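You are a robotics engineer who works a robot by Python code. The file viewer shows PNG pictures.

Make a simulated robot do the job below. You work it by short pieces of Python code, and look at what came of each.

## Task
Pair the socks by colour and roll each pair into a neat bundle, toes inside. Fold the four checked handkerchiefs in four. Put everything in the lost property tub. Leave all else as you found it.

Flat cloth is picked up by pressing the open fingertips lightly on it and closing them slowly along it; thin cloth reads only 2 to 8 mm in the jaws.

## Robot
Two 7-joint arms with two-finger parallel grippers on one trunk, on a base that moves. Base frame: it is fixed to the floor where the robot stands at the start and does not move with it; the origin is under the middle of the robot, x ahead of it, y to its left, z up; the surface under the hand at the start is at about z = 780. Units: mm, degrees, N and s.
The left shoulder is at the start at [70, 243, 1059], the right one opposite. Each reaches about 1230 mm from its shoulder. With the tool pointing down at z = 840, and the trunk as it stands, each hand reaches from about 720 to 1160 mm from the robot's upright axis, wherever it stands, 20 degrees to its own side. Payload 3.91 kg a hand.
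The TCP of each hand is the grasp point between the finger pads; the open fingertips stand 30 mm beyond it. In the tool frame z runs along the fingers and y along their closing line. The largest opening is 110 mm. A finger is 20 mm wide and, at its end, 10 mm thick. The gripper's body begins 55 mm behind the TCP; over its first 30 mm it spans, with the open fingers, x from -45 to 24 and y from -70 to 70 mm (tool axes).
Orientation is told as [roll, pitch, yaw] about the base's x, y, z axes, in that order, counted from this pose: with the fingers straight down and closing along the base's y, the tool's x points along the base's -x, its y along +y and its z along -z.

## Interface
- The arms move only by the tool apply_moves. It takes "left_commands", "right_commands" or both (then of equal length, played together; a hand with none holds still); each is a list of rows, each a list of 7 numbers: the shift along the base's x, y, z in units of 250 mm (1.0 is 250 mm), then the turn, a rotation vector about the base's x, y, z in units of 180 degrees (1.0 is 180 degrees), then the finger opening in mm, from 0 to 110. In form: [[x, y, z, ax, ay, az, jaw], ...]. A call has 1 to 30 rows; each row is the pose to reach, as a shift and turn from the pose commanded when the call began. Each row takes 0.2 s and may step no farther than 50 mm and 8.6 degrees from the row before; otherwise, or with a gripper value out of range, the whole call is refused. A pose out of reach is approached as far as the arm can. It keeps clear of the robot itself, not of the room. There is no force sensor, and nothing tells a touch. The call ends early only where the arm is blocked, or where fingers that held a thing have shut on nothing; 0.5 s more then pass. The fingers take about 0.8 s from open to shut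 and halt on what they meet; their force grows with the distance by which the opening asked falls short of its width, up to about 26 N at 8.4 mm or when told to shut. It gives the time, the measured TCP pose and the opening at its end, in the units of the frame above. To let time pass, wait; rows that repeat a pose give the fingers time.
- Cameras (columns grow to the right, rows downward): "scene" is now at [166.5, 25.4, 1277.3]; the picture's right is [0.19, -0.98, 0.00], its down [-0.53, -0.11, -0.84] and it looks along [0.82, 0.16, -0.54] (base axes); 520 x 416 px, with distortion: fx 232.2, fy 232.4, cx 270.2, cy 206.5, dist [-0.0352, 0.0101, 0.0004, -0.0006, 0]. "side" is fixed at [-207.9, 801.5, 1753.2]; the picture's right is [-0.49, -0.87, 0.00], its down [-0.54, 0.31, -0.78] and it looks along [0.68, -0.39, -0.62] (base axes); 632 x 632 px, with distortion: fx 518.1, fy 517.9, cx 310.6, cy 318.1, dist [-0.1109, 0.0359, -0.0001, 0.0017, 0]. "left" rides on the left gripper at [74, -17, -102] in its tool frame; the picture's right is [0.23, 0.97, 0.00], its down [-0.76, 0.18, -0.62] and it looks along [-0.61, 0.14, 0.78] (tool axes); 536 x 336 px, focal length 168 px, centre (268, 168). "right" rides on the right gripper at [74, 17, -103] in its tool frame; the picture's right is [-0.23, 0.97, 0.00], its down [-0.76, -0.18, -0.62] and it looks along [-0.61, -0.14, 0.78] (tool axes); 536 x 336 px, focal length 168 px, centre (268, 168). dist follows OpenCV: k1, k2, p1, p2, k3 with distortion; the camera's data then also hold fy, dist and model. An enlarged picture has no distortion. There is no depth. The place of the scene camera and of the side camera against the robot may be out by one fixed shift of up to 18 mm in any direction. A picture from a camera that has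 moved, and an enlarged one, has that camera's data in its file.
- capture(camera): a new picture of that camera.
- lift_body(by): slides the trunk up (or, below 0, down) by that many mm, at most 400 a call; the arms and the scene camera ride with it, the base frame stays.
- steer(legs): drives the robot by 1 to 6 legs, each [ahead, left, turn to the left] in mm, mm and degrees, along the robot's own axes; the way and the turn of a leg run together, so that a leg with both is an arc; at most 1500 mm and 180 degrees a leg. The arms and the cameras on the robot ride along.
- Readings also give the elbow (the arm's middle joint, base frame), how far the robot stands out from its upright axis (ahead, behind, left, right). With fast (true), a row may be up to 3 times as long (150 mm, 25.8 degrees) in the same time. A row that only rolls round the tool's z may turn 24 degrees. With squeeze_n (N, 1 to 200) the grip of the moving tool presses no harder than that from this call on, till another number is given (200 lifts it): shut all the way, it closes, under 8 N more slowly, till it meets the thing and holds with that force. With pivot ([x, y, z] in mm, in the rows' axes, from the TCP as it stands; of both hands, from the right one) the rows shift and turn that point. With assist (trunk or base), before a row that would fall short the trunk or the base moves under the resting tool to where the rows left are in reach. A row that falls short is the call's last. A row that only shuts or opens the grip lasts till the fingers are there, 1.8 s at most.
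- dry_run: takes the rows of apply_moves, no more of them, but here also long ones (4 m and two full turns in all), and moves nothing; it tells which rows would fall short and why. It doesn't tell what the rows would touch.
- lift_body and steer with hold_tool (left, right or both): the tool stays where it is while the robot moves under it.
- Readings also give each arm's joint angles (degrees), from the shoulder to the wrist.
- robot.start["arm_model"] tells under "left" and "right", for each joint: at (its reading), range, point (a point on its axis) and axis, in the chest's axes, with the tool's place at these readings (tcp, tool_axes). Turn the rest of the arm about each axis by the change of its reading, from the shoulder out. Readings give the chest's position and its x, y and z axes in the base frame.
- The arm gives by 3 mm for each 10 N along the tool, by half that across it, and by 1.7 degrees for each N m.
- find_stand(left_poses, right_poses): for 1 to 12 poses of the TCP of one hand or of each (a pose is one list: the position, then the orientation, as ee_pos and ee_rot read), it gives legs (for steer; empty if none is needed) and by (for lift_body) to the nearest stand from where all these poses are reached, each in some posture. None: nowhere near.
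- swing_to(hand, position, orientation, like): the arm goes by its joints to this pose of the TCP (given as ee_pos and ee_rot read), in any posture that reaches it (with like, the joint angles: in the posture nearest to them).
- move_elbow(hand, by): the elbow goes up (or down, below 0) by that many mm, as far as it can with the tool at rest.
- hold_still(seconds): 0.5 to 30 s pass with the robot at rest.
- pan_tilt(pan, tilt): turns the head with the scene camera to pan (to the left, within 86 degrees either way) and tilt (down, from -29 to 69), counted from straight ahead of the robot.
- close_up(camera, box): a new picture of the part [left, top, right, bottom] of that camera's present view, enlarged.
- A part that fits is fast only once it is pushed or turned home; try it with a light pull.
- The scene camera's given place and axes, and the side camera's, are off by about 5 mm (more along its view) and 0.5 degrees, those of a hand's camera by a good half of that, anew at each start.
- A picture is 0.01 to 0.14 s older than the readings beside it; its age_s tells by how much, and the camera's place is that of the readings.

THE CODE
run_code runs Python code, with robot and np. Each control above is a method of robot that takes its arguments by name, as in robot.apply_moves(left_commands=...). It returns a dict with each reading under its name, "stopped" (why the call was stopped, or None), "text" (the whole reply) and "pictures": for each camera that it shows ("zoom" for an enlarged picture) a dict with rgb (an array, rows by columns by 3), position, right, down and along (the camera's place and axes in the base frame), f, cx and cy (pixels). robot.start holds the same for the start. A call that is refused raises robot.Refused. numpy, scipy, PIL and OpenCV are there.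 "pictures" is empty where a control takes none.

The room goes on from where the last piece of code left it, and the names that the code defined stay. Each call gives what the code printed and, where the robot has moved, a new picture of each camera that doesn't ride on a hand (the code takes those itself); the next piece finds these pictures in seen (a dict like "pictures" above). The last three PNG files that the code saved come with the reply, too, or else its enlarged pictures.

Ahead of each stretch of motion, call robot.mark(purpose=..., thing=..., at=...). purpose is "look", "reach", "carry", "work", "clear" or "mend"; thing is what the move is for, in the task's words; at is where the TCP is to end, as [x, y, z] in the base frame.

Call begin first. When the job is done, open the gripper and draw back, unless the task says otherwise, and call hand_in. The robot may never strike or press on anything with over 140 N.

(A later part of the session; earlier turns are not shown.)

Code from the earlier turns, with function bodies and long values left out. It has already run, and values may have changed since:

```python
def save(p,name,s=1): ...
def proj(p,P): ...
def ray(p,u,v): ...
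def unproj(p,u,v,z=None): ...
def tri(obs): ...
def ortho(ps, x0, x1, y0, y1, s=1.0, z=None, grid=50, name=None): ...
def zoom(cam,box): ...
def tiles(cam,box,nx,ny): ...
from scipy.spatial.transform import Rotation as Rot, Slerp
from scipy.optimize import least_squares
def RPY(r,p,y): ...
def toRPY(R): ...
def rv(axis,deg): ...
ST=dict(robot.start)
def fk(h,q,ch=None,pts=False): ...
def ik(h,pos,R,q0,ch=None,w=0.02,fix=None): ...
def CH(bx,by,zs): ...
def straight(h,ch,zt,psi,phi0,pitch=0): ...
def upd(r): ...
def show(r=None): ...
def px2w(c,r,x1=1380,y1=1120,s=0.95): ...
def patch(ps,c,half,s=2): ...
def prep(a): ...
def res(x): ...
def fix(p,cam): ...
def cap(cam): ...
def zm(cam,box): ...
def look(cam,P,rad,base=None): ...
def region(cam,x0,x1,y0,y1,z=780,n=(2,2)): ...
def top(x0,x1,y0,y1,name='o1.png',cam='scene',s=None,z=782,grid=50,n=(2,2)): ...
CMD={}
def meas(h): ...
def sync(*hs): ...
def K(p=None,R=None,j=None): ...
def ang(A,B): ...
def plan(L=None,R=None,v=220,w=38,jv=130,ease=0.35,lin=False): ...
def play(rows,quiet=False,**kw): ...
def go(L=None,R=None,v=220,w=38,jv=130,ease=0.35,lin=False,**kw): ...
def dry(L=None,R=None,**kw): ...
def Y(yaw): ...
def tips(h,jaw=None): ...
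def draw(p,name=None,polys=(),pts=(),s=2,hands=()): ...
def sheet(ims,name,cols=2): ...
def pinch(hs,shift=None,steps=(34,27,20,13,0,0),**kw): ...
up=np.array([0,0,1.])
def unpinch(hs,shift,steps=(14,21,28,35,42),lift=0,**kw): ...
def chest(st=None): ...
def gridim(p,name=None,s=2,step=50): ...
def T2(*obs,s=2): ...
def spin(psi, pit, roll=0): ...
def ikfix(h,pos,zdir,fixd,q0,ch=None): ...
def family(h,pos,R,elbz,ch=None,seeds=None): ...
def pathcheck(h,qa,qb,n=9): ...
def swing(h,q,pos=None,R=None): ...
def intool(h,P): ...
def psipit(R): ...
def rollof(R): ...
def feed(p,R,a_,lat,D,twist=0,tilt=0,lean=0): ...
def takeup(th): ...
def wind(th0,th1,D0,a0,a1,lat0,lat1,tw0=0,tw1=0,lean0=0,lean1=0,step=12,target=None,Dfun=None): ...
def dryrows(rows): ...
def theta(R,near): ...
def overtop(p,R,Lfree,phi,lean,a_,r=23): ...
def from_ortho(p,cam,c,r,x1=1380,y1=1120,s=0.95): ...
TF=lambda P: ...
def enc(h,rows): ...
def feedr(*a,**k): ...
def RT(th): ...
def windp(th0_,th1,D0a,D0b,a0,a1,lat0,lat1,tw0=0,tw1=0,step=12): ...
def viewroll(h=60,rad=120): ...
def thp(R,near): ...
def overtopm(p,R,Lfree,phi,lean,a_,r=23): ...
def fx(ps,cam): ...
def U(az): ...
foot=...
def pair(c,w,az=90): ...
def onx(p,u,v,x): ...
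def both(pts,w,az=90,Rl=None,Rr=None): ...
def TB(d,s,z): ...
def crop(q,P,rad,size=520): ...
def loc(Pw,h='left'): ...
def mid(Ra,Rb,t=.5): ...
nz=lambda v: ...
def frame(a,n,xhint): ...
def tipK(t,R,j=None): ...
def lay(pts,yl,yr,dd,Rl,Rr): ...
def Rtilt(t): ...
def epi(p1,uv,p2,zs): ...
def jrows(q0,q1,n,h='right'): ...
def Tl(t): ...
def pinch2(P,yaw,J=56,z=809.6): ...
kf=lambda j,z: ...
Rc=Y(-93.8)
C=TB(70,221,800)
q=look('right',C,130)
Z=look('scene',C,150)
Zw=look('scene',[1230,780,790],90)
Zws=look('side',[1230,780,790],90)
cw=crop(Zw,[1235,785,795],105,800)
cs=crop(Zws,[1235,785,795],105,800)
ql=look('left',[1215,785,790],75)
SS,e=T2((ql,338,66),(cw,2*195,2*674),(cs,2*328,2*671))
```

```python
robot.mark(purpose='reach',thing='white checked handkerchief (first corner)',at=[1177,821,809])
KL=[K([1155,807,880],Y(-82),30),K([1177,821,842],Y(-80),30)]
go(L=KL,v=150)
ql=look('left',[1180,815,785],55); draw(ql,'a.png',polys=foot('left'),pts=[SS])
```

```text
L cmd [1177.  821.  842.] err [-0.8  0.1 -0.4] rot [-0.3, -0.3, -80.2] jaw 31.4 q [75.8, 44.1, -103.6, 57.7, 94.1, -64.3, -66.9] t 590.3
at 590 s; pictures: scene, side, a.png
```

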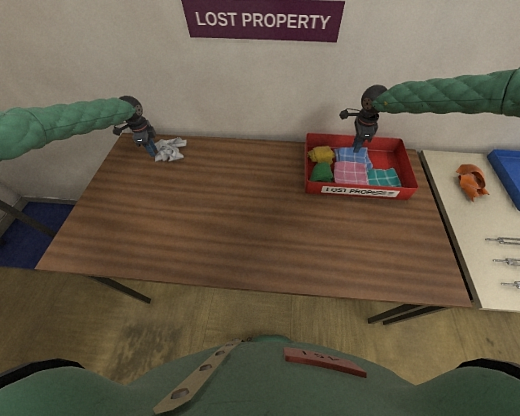

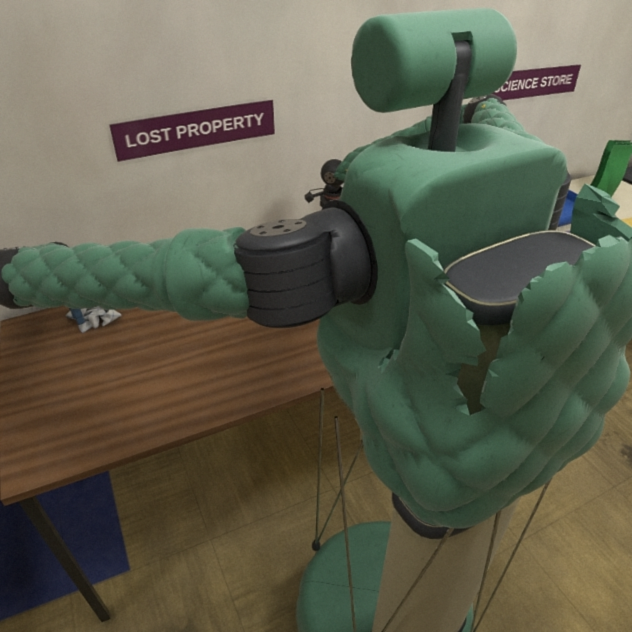

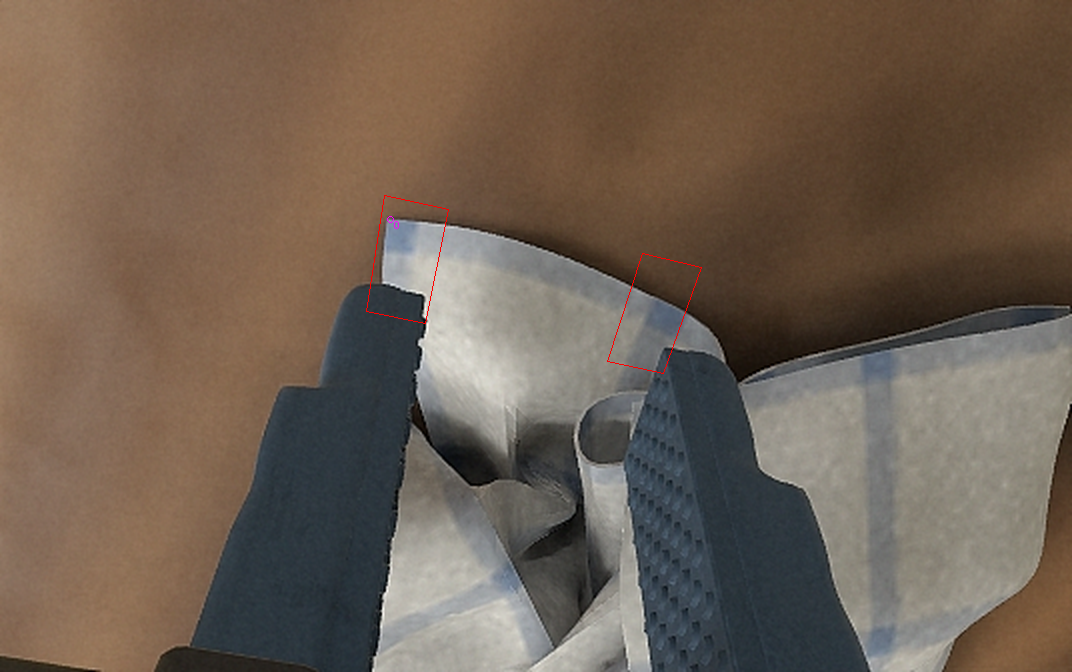

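```python
CMD['left'][2]=31.
go(L=[K([1178,820.3,824]),K([1178,820.3,809.3])],v=[100,45])
pinch(['left'],{'left':U(10)[:2]},steps=(25,19,13,0,0))
robot.mark(purpose='carry',thing='white checked handkerchief (lift it by the corner)',at=[900,520,1170])
go(L=[K(CMD['left'][0]+[-6,2,15]),K(CMD['left'][0]+[-25,2,50])],v=100)
ql=look('left',CMD['left'][0]-up*30,70); draw(ql,'a.png')
Z=look('scene',[1200,790,810],120); draw(Z,'b.png')
```

```text
L cmd [1178.   820.3  809.3] err [-0.4 -0.9  2.1] rot [0.5, -0.4, -80.1] jaw 30.3 q [73.2, 42.6, -102.5, 54.7, 93.7, -62.2, -68.0] t 592.0
L cmd [1190.3  822.5  809.3] err [-0.5 -0.4  2.2] rot [0.1, -0.4, -80.1] jaw 1.9 q [72.9, 40.9, -101.7, 51.2, 94.5, -63.2, -70.1] t 593.7
L cmd [1165.3  824.5  859.3] err [-0.6 -0.5  0.2] rot [0.1, -0.3, -80.1] jaw 1.9 q [76.9, 46.6, -103.2, 61.8, 92.8, -64.9, -65.0] t 595.7
at 596 s; pictures: scene, side, a.png, b.png
```

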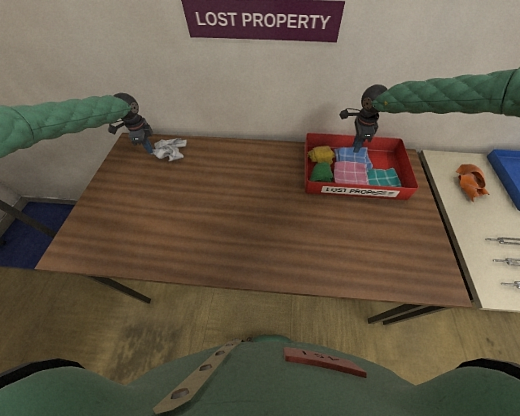

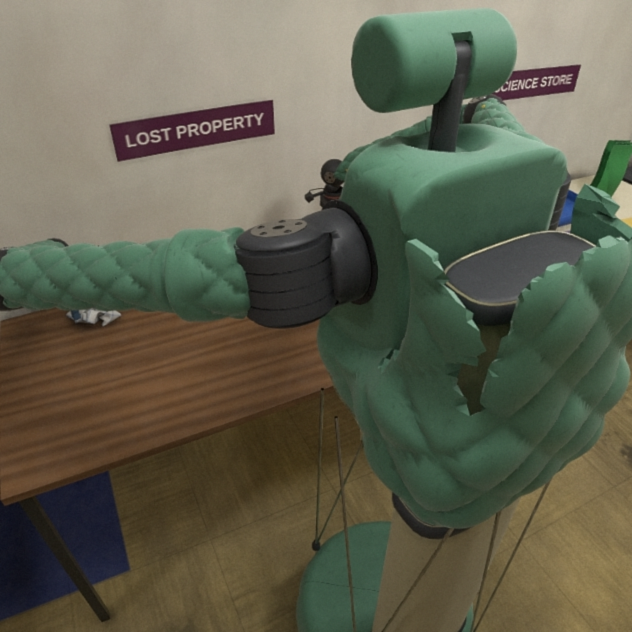

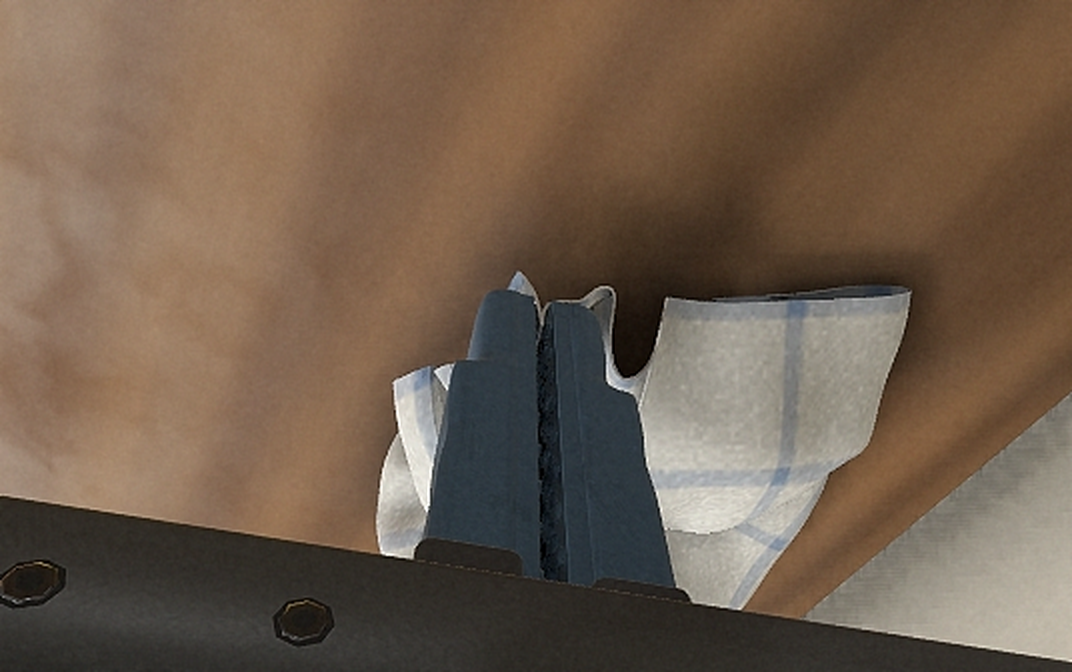

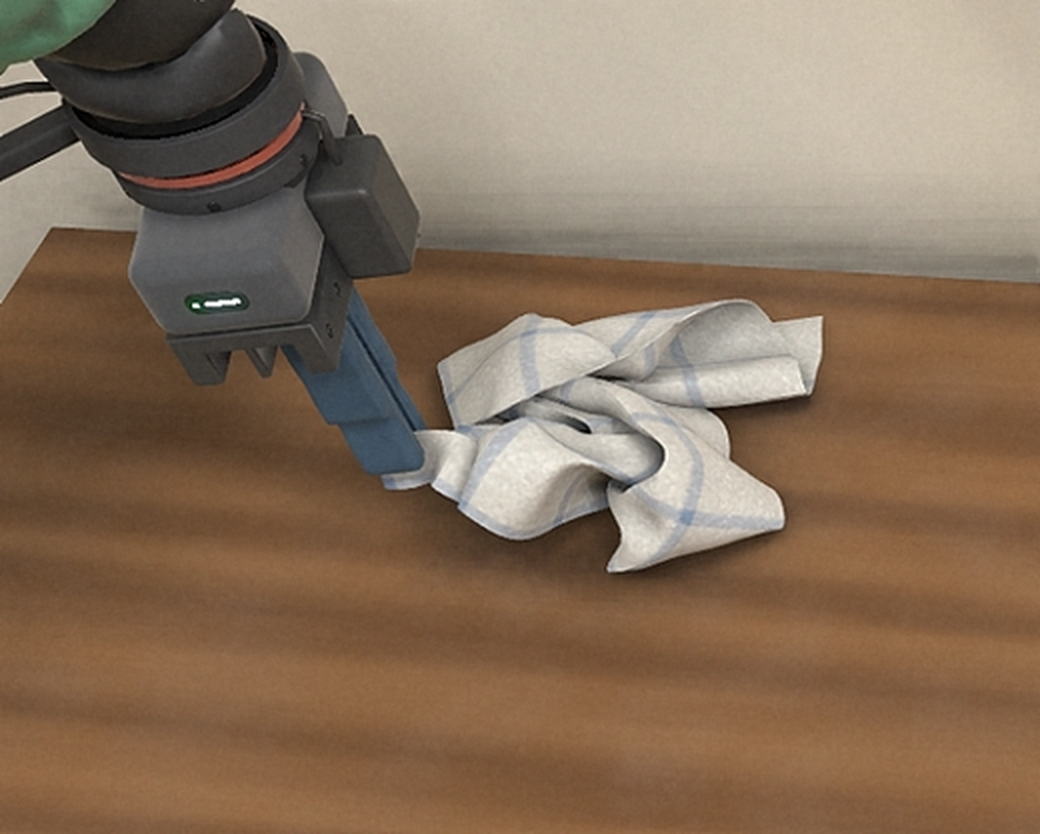

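```python
KL=[K([1130,800,1000],Y(-82)),K([1050,700,1150],Y(-86)),K([900,450,1195],Y(-90))]
dry(L=KL,v=190)
go(L=KL,v=190,ease=0.7)
C=np.array([900,450,980])
Z=look('scene',C,220); Zs=look('side',C,220)
sheet([draw(crop(Z,C,220,800),s=1),draw(crop(Zs,C,220,800),s=1)],'a.png')
ql=look('left',C-up*60,130); draw(ql,'b.png')
```

```text
19 rows: every row is in reach
L cmd [ 900.  450. 1195.] err [-0.6 -0.5  0.5] rot [0.0, 0.0, -89.7] jaw 1.9 q [101.1, 47.7, -99.4, 121.9, 95.1, -85.0, -16.9] t 601.1
at 604 s; pictures: scene, side, a.png, b.png
```

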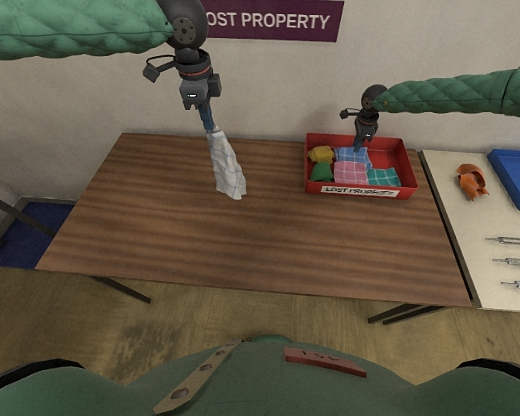

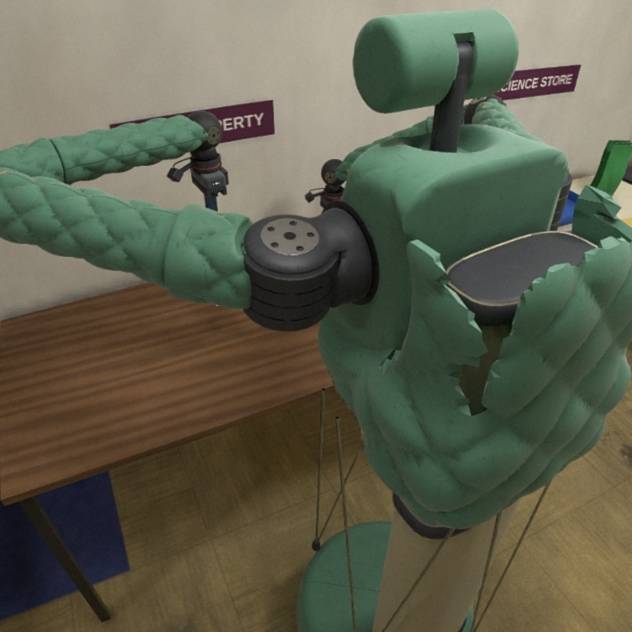

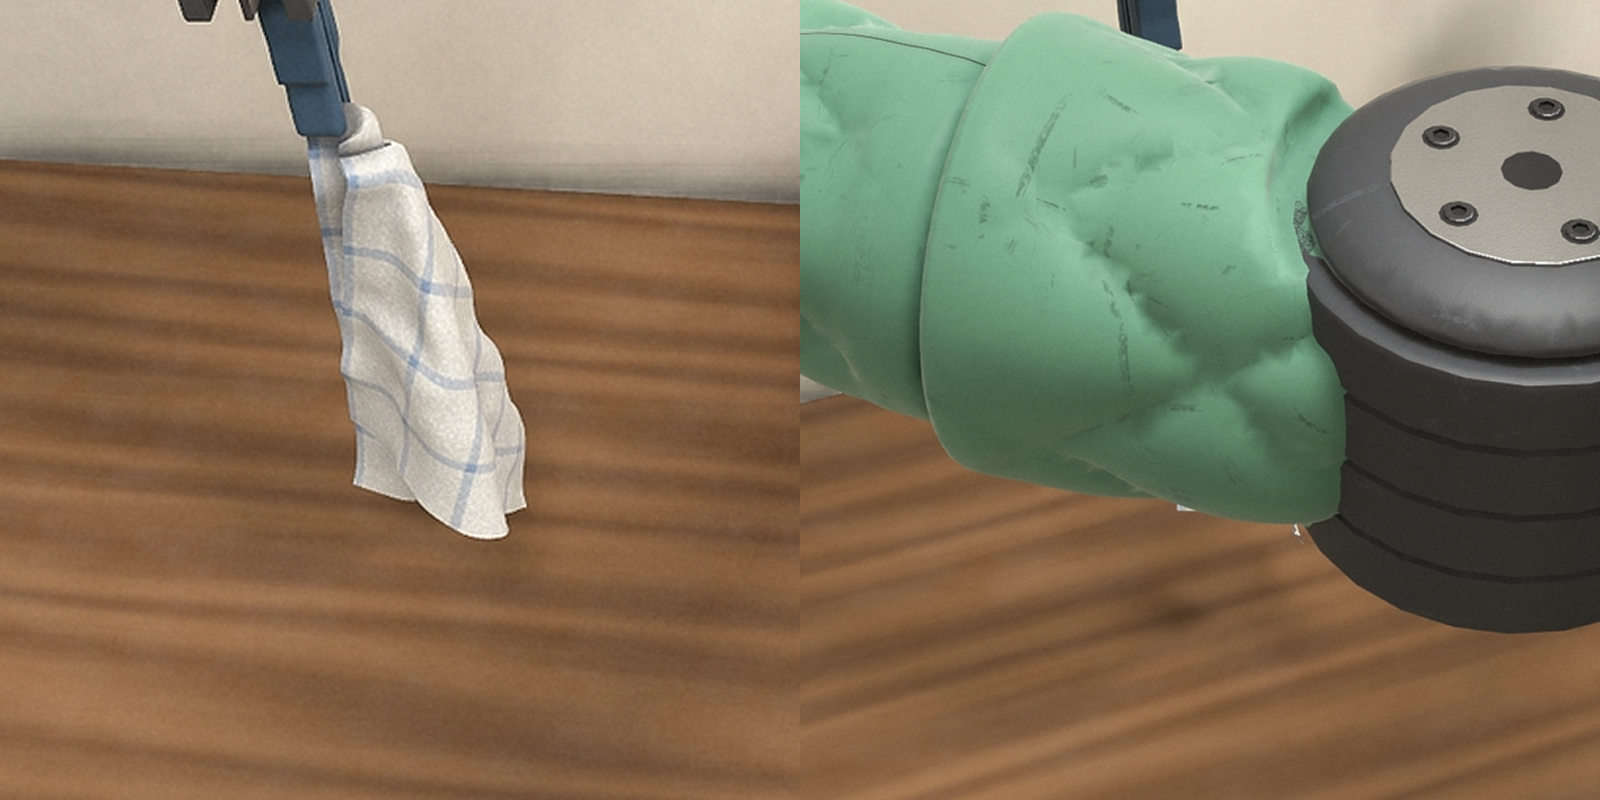

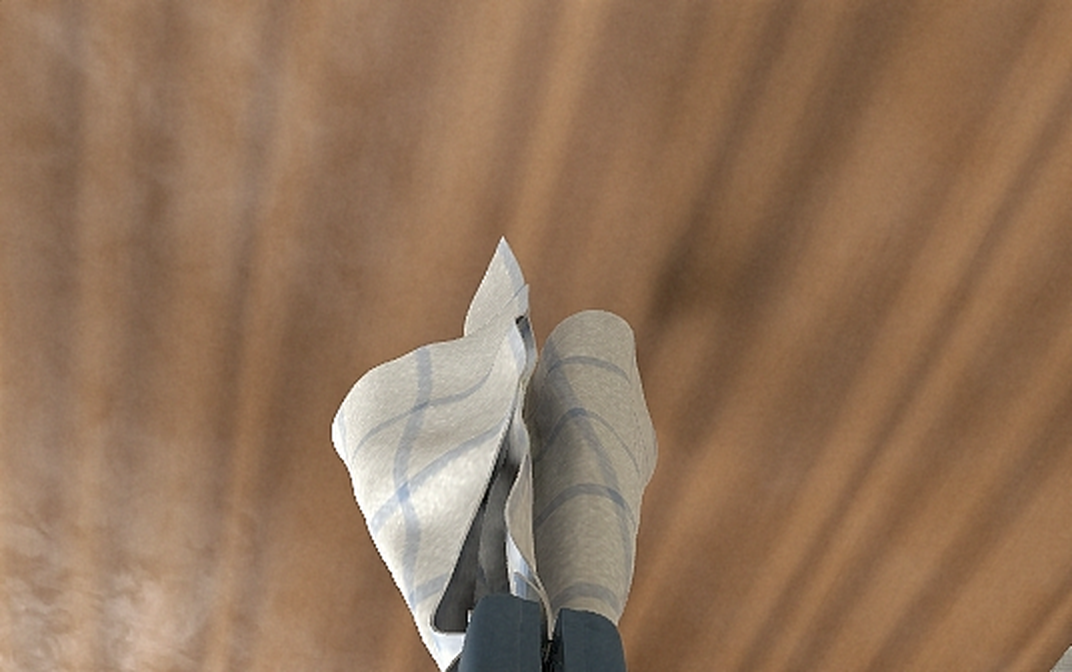

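```python
Z=look('scene',[900,465,920],60); ql=look('left',[900,470,920],60)
cz=crop(Z,[900,455,930],90,800)
draw(cz,'a.png',s=1); draw(ql,'b.png')
```

```text
at 605 s; pictures: a.png, b.png
```

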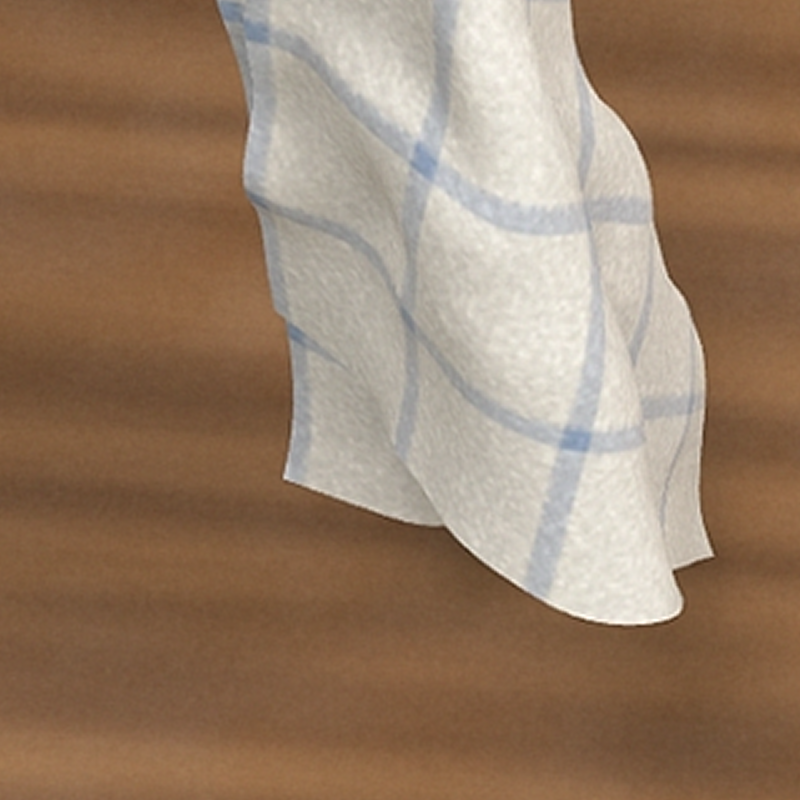

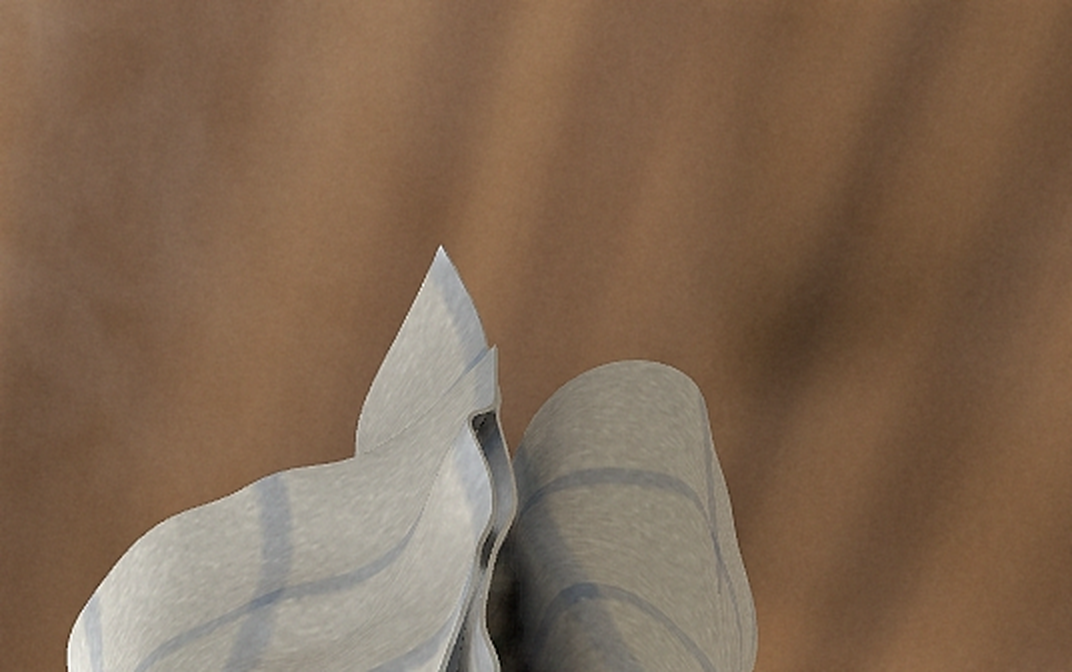

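```python
A,e=T2((ql,441,245),(cz,2*284,2*479)); print('low',A,e,loc(A,'left'))
B,e=T2((ql,495,346),(cz,2*275,2*312)); print('high',B,e)
print('high alt',T2((ql,497,410),(cz,2*275,2*312)))
print('low edge stripe',T2((ql,484,352),(cz,2*288,2*328)))
print('bottom edge', epi(cz,(2*420,2*524),ql,[880,890,900,910,920]), [unproj(cz,420,524,z) for z in (880,890,900,910,920)])
Z2=look('scene',[900,455,1110],50); draw(crop(Z2,[900,450,1100],90,800),'a.png',s=1)
draw(look('left',[900,450,1120],60),'b.png')
```

```text
low [879.5 479.5 926.8] [0.7 0.7] [ 30.1 -19.8 268.7]
high [890.4 473.9 971.6] [0.4 0.4]
high alt (array([890.4, 469.5, 974.9]), array([3.8, 3.8]))
low edge stripe (array([889.2, 471.9, 967.7]), array([0.6, 0.6]))
bottom edge [array([537., 365.]), array([498., 379.]), array([458., 393.]), array([416., 408.]), array([372., 424.])] [array([902.1, 459. , 880. ]), array([894.8, 456.5, 890. ]), array([887.4, 454. , 900. ]), array([880.1, 451.4, 910. ]), array([872.8, 448.9, 920. ])]
at 605 s; pictures: a.png, b.png
```

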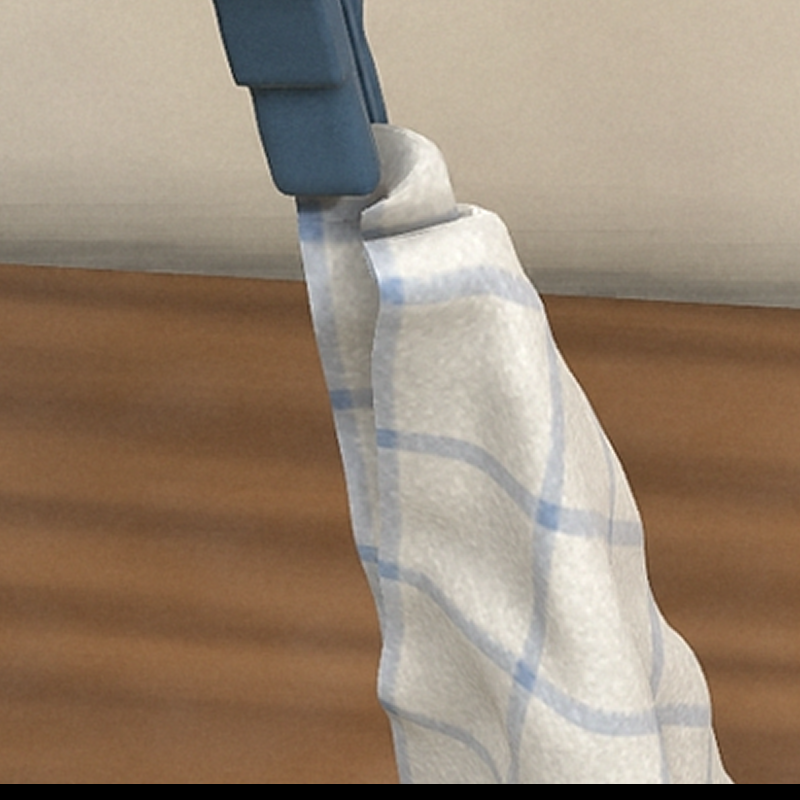

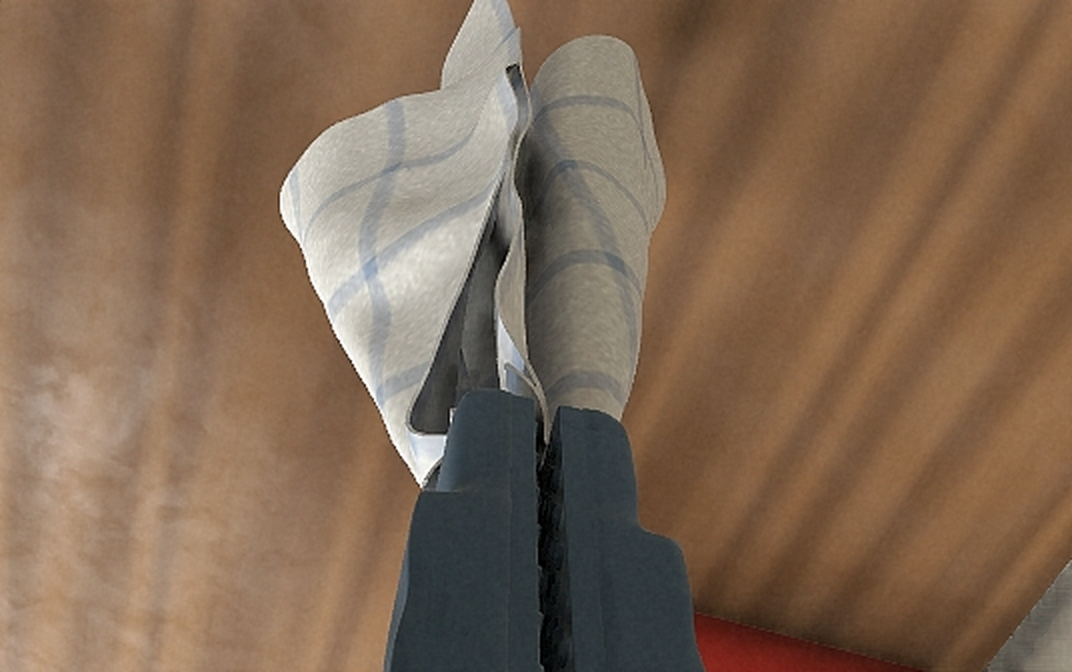

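```python
PL=np.array([850,410,1195.]); yl=-245
Aloc=loc(A,'left'); Ap=PL+Y(yl)@Aloc; print(Ap)
Rg=spin(80,14,180); tip0=Ap+Rg[:,0]*11-Rg[:,2]*65
KL=[K([885,438,1195],Y(-140)),K([865,422,1195],Y(-195)),K(PL,Y(yl))]
KR=[K([1090,-10,975],mid(Y(-93.7),Rg,.2),24),K([950,150,990],mid(Y(-93.7),Rg,.65),26),tipK(tip0,Rg,26)]
dry(L=KL,R=KR,v=200)
print([np.round(a) for a in family('left',PL,Y(yl),1330)])
print([np.round(a) for a in family('right',KR[-1][0],Rg,1230)],ST['right_joint angles'],ST['right_elbow'],ST['left_elbow'])
```

```text
[880.7 391.1 926.3]
23 rows: every row is in reach
[array([  85.,   45.,  -81.,  127.,   90.,  -96., -164.]), array([ 85.,  45., -81., 127., -90.,  96.,  16.])]
[array([  74.,   46., -113.,  116., -120.,  -11.,    1.])] [90.5, 42.1, -119.8, 80.6, -84.6, 60.5, -48.6] [753.0, -285.0, 1348.0] [702.0, 914.0, 1432.0]
at 605 s; pictures: scene, side
```

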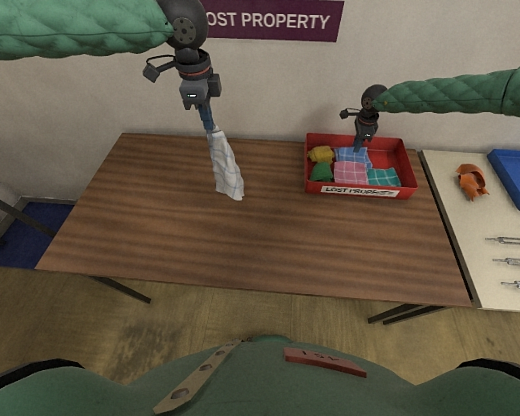

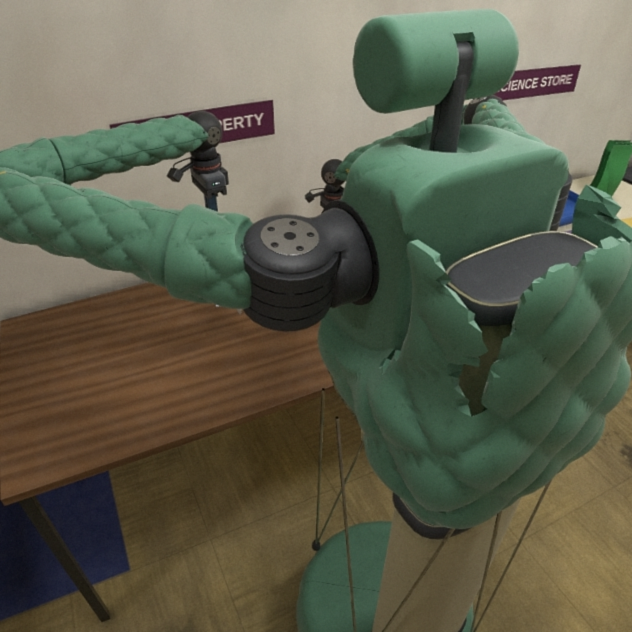

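```python
def track(h,rows,elbz,q0=None):
    q=np.array(ST[h+'_joint angles'] if q0 is None else q0,float); out=[]
    for p_,R_,j in rows:
        qq=q.copy()
        def f(x):
            p,Rt_,P=fk(h,x,None,True); return [*(p-p_),*(np.degrees(Rot.from_matrix(Rt_@R_.T).as_rotvec())*4),(P[3][2]-elbz)*.05,*((x-qq)*.15)]
        q=least_squares(f,q,max_nfev=40).x; out.append(q)
    return np.array(out)
for az,pit in [(80,14),(80,27),(70,20),(62,14),(70,27)]:
    Rg=spin(az,pit,180); tip0=Ap+Rg[:,0]*11-Rg[:,2]*65
    KR=[K([1090,-10,975],mid(Y(-93.7),Rg,.2),24),K([950,150,990],mid(Y(-93.7),Rg,.65),26),tipK(tip0,Rg,26),tipK(tip0+Rg[:,2]*85)and tipK(tip0+Rg[:,2]*85,Rg)] if False else [K([1090,-10,975],mid(Y(-93.7),Rg,.2),24),K([950,150,990],mid(Y(-93.7),Rg,.65),26),tipK(tip0,Rg,26),tipK(tip0+Rg[:,2]*85,Rg)]
    Q=track('right',plan(R=KR,v=200)['right'],1350)
    print(az,pit,np.round(Q[-4]),np.round(Q[-1]),'maxstep',np.round(np.abs(np.diff(Q,axis=0)).max(0)))
```

```text
80 14 [  60.   48.  -96.  116.  -21.    6. -102.] [  60.   39.  -97.  111.  -12.    2. -111.] maxstep [10.  4.  8.  5. 11.  7. 14.]
80 27 [  93.   38. -131.  120.  -67.  -10.  -39.] [  92.   27. -132.  113.  -60.  -16.  -41.] maxstep [ 2.  6.  5.  5.  7. 10.  4.]
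70 20 [  60.   48.  -96.  123. -172.   12.   51.] [  76.   35. -116.  115. -217.   19.  106.] maxstep [12.  5. 10.  5. 20.  8. 19.]
62 14 [  65.   46. -107.  124. -221.   24.  101.] [  89.   24. -137.  116. -231.   45.  134.] maxstep [14.  9. 17.  5. 25. 10. 27.]
70 27 [  73.   45. -108.  124. -170.   17.   58.] [  82.   32. -121.  116. -201.   20.   97.] maxstep [ 7.  5.  6.  5. 19.  6. 17.]
at 605 s; pictures: none, as the robot has not moved
```

```python
Rg=spin(78,20,180); tip0=Ap+Rg[:,0]*11-Rg[:,2]*65
KR=[K([1090,-10,975],mid(Y(-93.7),Rg,.2),24),K([950,150,990],mid(Y(-93.7),Rg,.65),26),tipK(tip0,Rg,26)]
r=dry(R=KR+[tipK(tip0+Rg[:,2]*85,Rg),tipK([900,290,1000],mid(Rg,Y(-90),.5)),tipK([1000,250,1100],Y(-90))],v=200)
assert 'every row is in reach' in r['text']
robot.mark(purpose='reach',thing='white checked handkerchief (second corner, hanging)',at=list(np.round(Ap)))
go(L=KL,R=KR,v=200,ease=0.8)
robot.hold_still(seconds=2)
qr=look('right',Ap,80); draw(qr,'a.png',pts=[Ap])
Z=look('scene',Ap,60); cz=crop(Z,Ap,100,800); draw(cz,'b.png',s=1,pts=[Ap])
ql=look('left',Ap,70); draw(ql,'c.png',pts=[Ap])
```

```text
30 rows: every row is in reach
L cmd [ 850.  410. 1195.] err [-1.1  0.4  0.2] rot [0.1, -0.1, 114.9] jaw 1.9 q [97.6, 45.3, -95.0, 127.1, 94.1, -87.1, -164.1] t 610.6
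R cmd [862.9 307.4 969.1] err [-0.6 -0.   0.3] rot [0.0, 70.3, -102.0] jaw 24.8 q [77.9, 45.2, -115.7, 119.1, -75.5, -6.5, -39.5] t 610.6
at 613 s; pictures: scene, side, a.png, b.png, c.png
```

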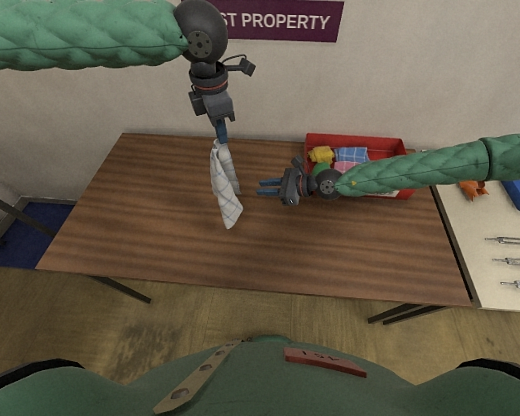

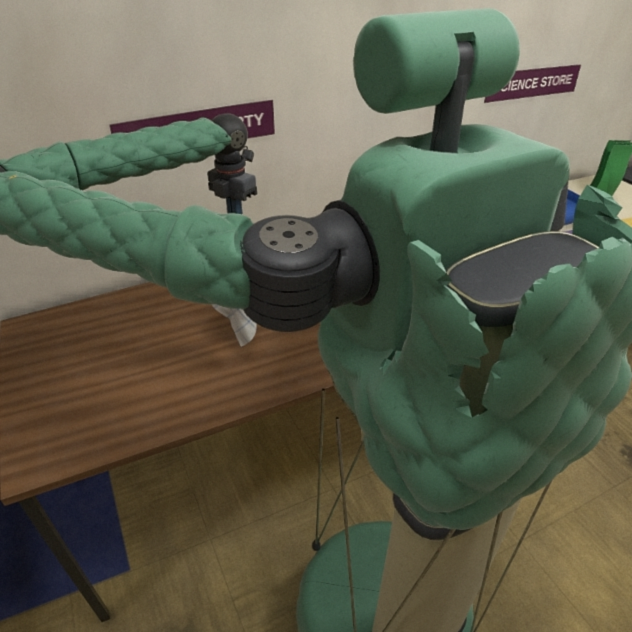

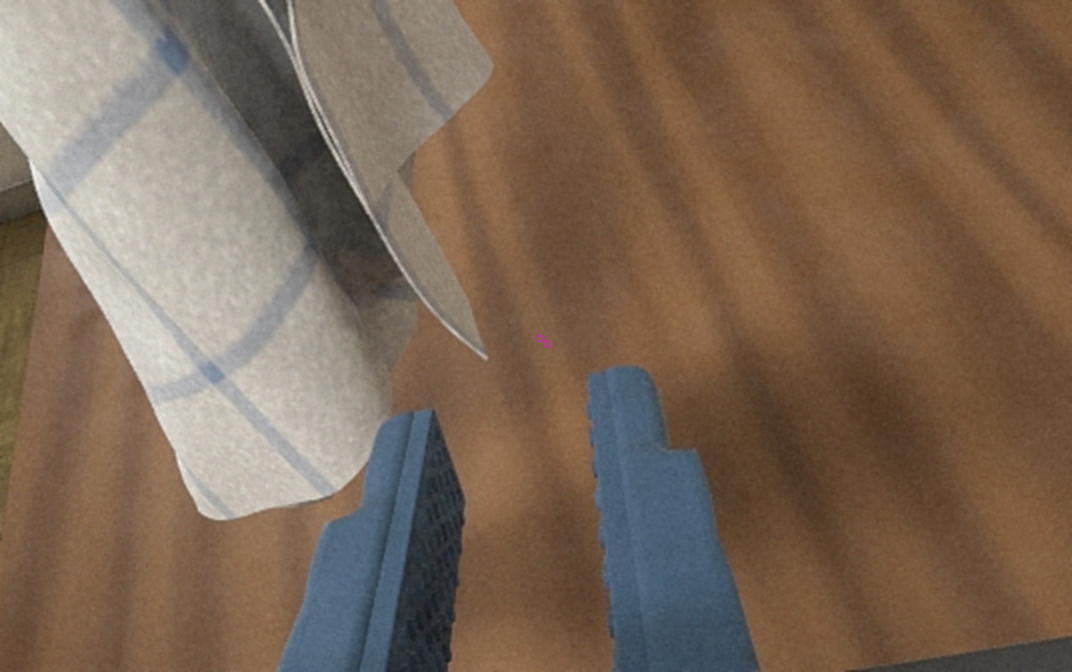

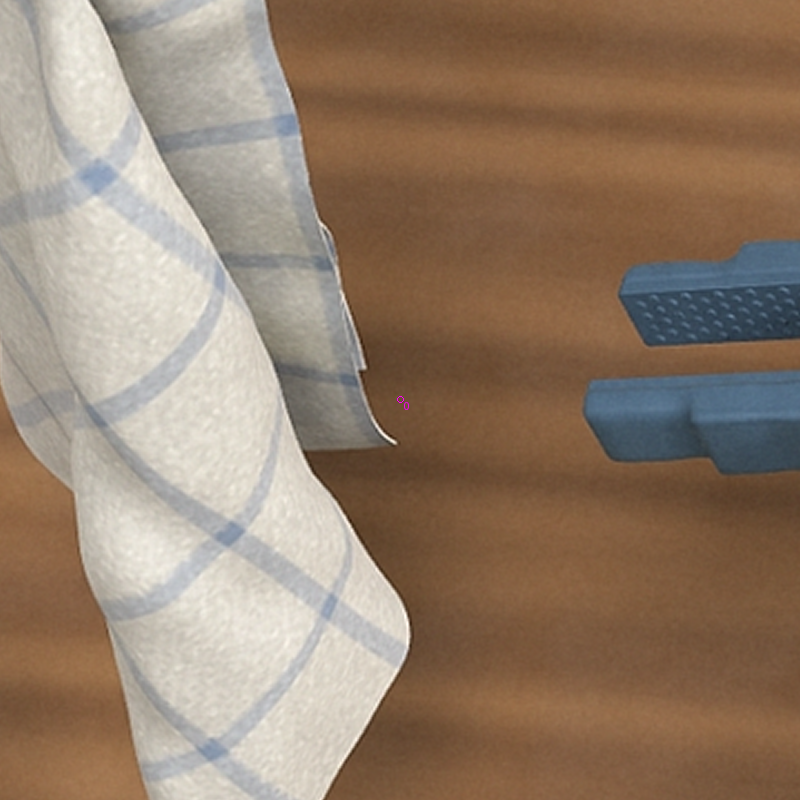

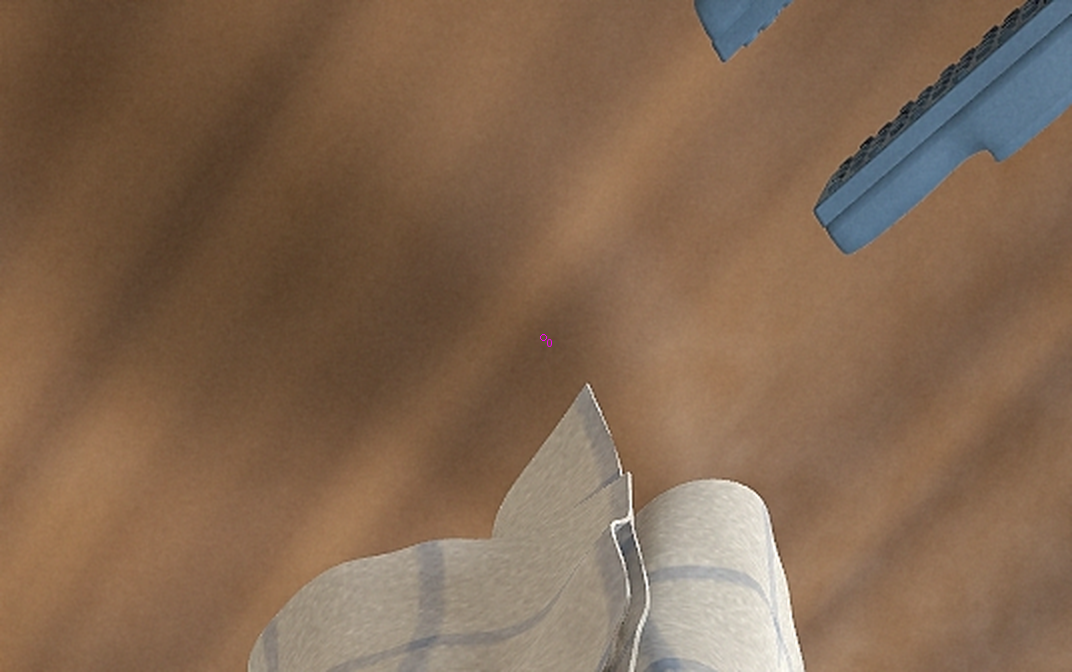

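```python
print(T2((qr,487,358),(cz,2*396,2*444),(ql,587,383)))
print('stripe',T2((qr,388,245),(cz,2*358,2*380),(ql,621,472)))
qr=look('right',Ap,80); Z=look('scene',Ap,60); cz=crop(Z,Ap,100,800); ql=look('left',Ap,70)
draw(qr,'a.png',pts=[Ap]); draw(cz,'b.png',s=1,pts=[Ap]); draw(ql,'c.png',pts=[Ap])
```

```text
(array([867.7, 391.7, 925.6]), array([0.6, 0.6, 0.8]))
stripe (array([856.8, 395.3, 963.2]), array([1.4, 1.3, 0.6]))
at 613 s; pictures: a.png, b.png, c.png
```

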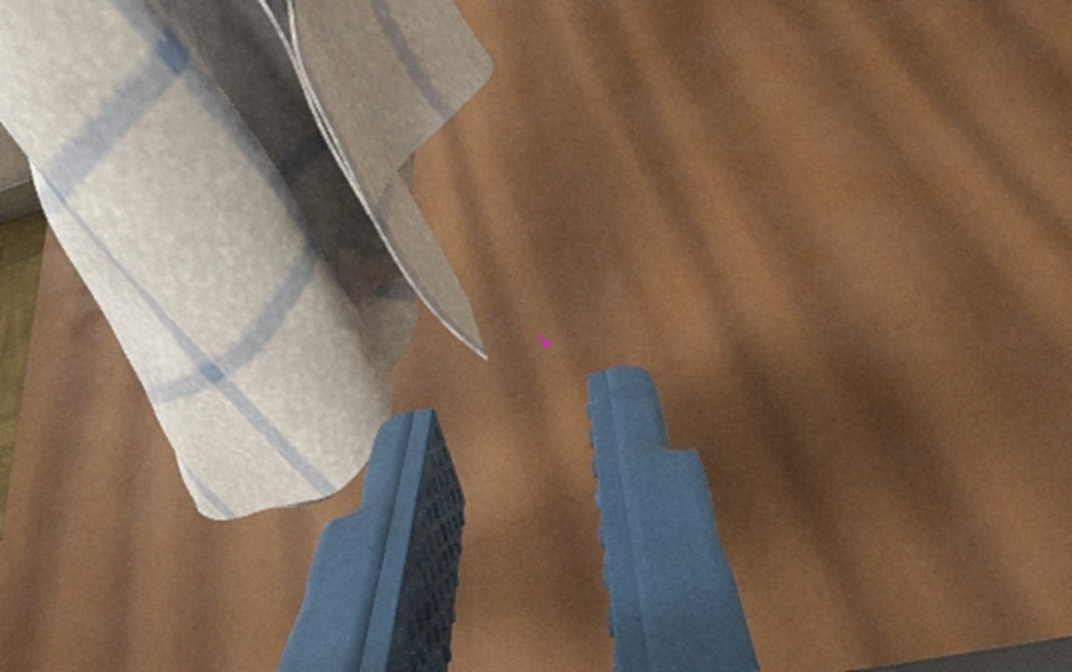

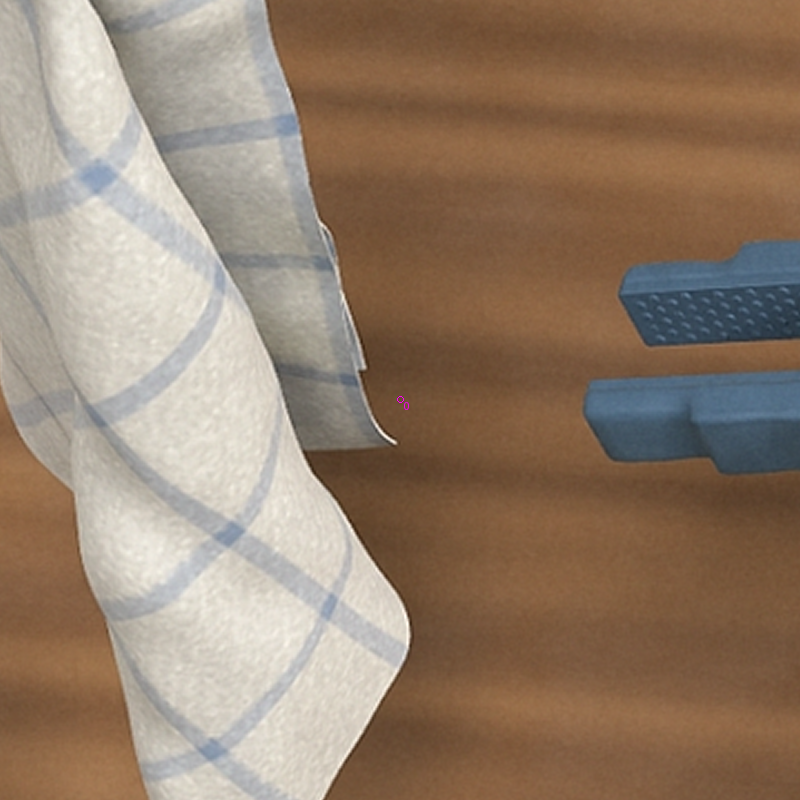

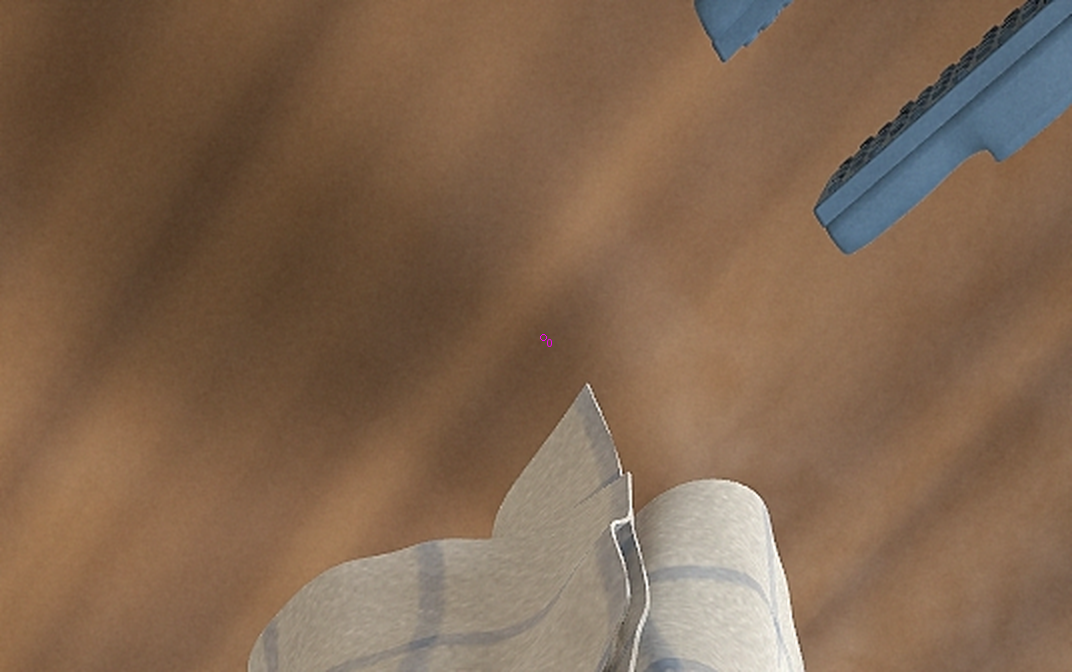

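```python
Cn=np.array([867.7,391.7,925.6])
for uv in [(560,420),(530,460),(505,497),(494,530)]:
    best=min((T2((ql,*uv),(cz,2*u,2*(444+(396-u)*6/90))) for u in range(250,396,2)),key=lambda t:t[1].sum())
    print(uv,best, np.round(Rg.T@(best[0]-Cn),1))
print('edge in tool axes',np.round(Rg.T@(np.array([856.8,395.3,963.2])-Cn),1))
print('bulge',T2((qr,390,405),(cz,2*410,2*640)), np.round(Rg.T@(T2((qr,390,405),(cz,2*410,2*640))[0]-Cn),1))
print(loc(Cn,'right'))
```

```text
(560, 420) (array([868.5, 401.4, 922.9]), array([0., 0.])) [ 0.8 -1.2 10. ]
(530, 460) (array([868.9, 412.1, 921. ]), array([0., 0.])) [ 2.6 -3.1 20.5]
(505, 497) (array([868.8, 421.7, 919.9]), array([0., 0.])) [ 4.8 -5.2 29.8]
(494, 530) (array([867. , 428.1, 921.7]), array([0.3, 0.3])) [ 8.4 -8.3 34.6]
edge in tool axes [ 35.8 -11.4 -11.7]
bulge (array([831.9, 393.4, 909.1]), array([11.9, 11.9])) [-17.4 -35.3   0.2]
[-13.1 -12.2  93.5]
at 613 s; pictures: none, as the robot has not moved
```

```python
Rg2=spin(79,14,180)
tg=Cn+Rg2[:,0]*9+Rg2[:,1]*-4+Rg2[:,2]*20
go(R=[tipK(tg-Rg2[:,2]*40,Rg2),tipK(tg,Rg2)],v=[90,70])
qr=look('right',Cn,50); draw(qr,'a.png',pts=[Cn])
p,R,j=CMD['right']
play({'right':[[p,R,0.],[p,R,0.]]})
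qr=look('right',Cn,50); draw(qr,'b.png',pts=[Cn])
Z=look('scene',Cn,60); draw(crop(Z,Cn,80,800),'c.png',s=1)
```

```text
R cmd [862.3 385.1 936.8] err [-0.   0.4 -0.2] rot [-0.2, 76.3, -101.2] jaw 24.8 q [66.2, 38.3, -106.4, 112.9, -83.8, -7.4, -36.4] t 614.8
R cmd [862.3 385.1 936.8] err [ 0.5  0.5 -0.1] rot [-0.6, 76.3, -101.6] jaw 1.9 q [65.9, 38.4, -105.9, 112.8, -85.0, -7.1, -35.2] t 615.9
at 616 s; pictures: scene, side, a.png, b.png, c.png
```

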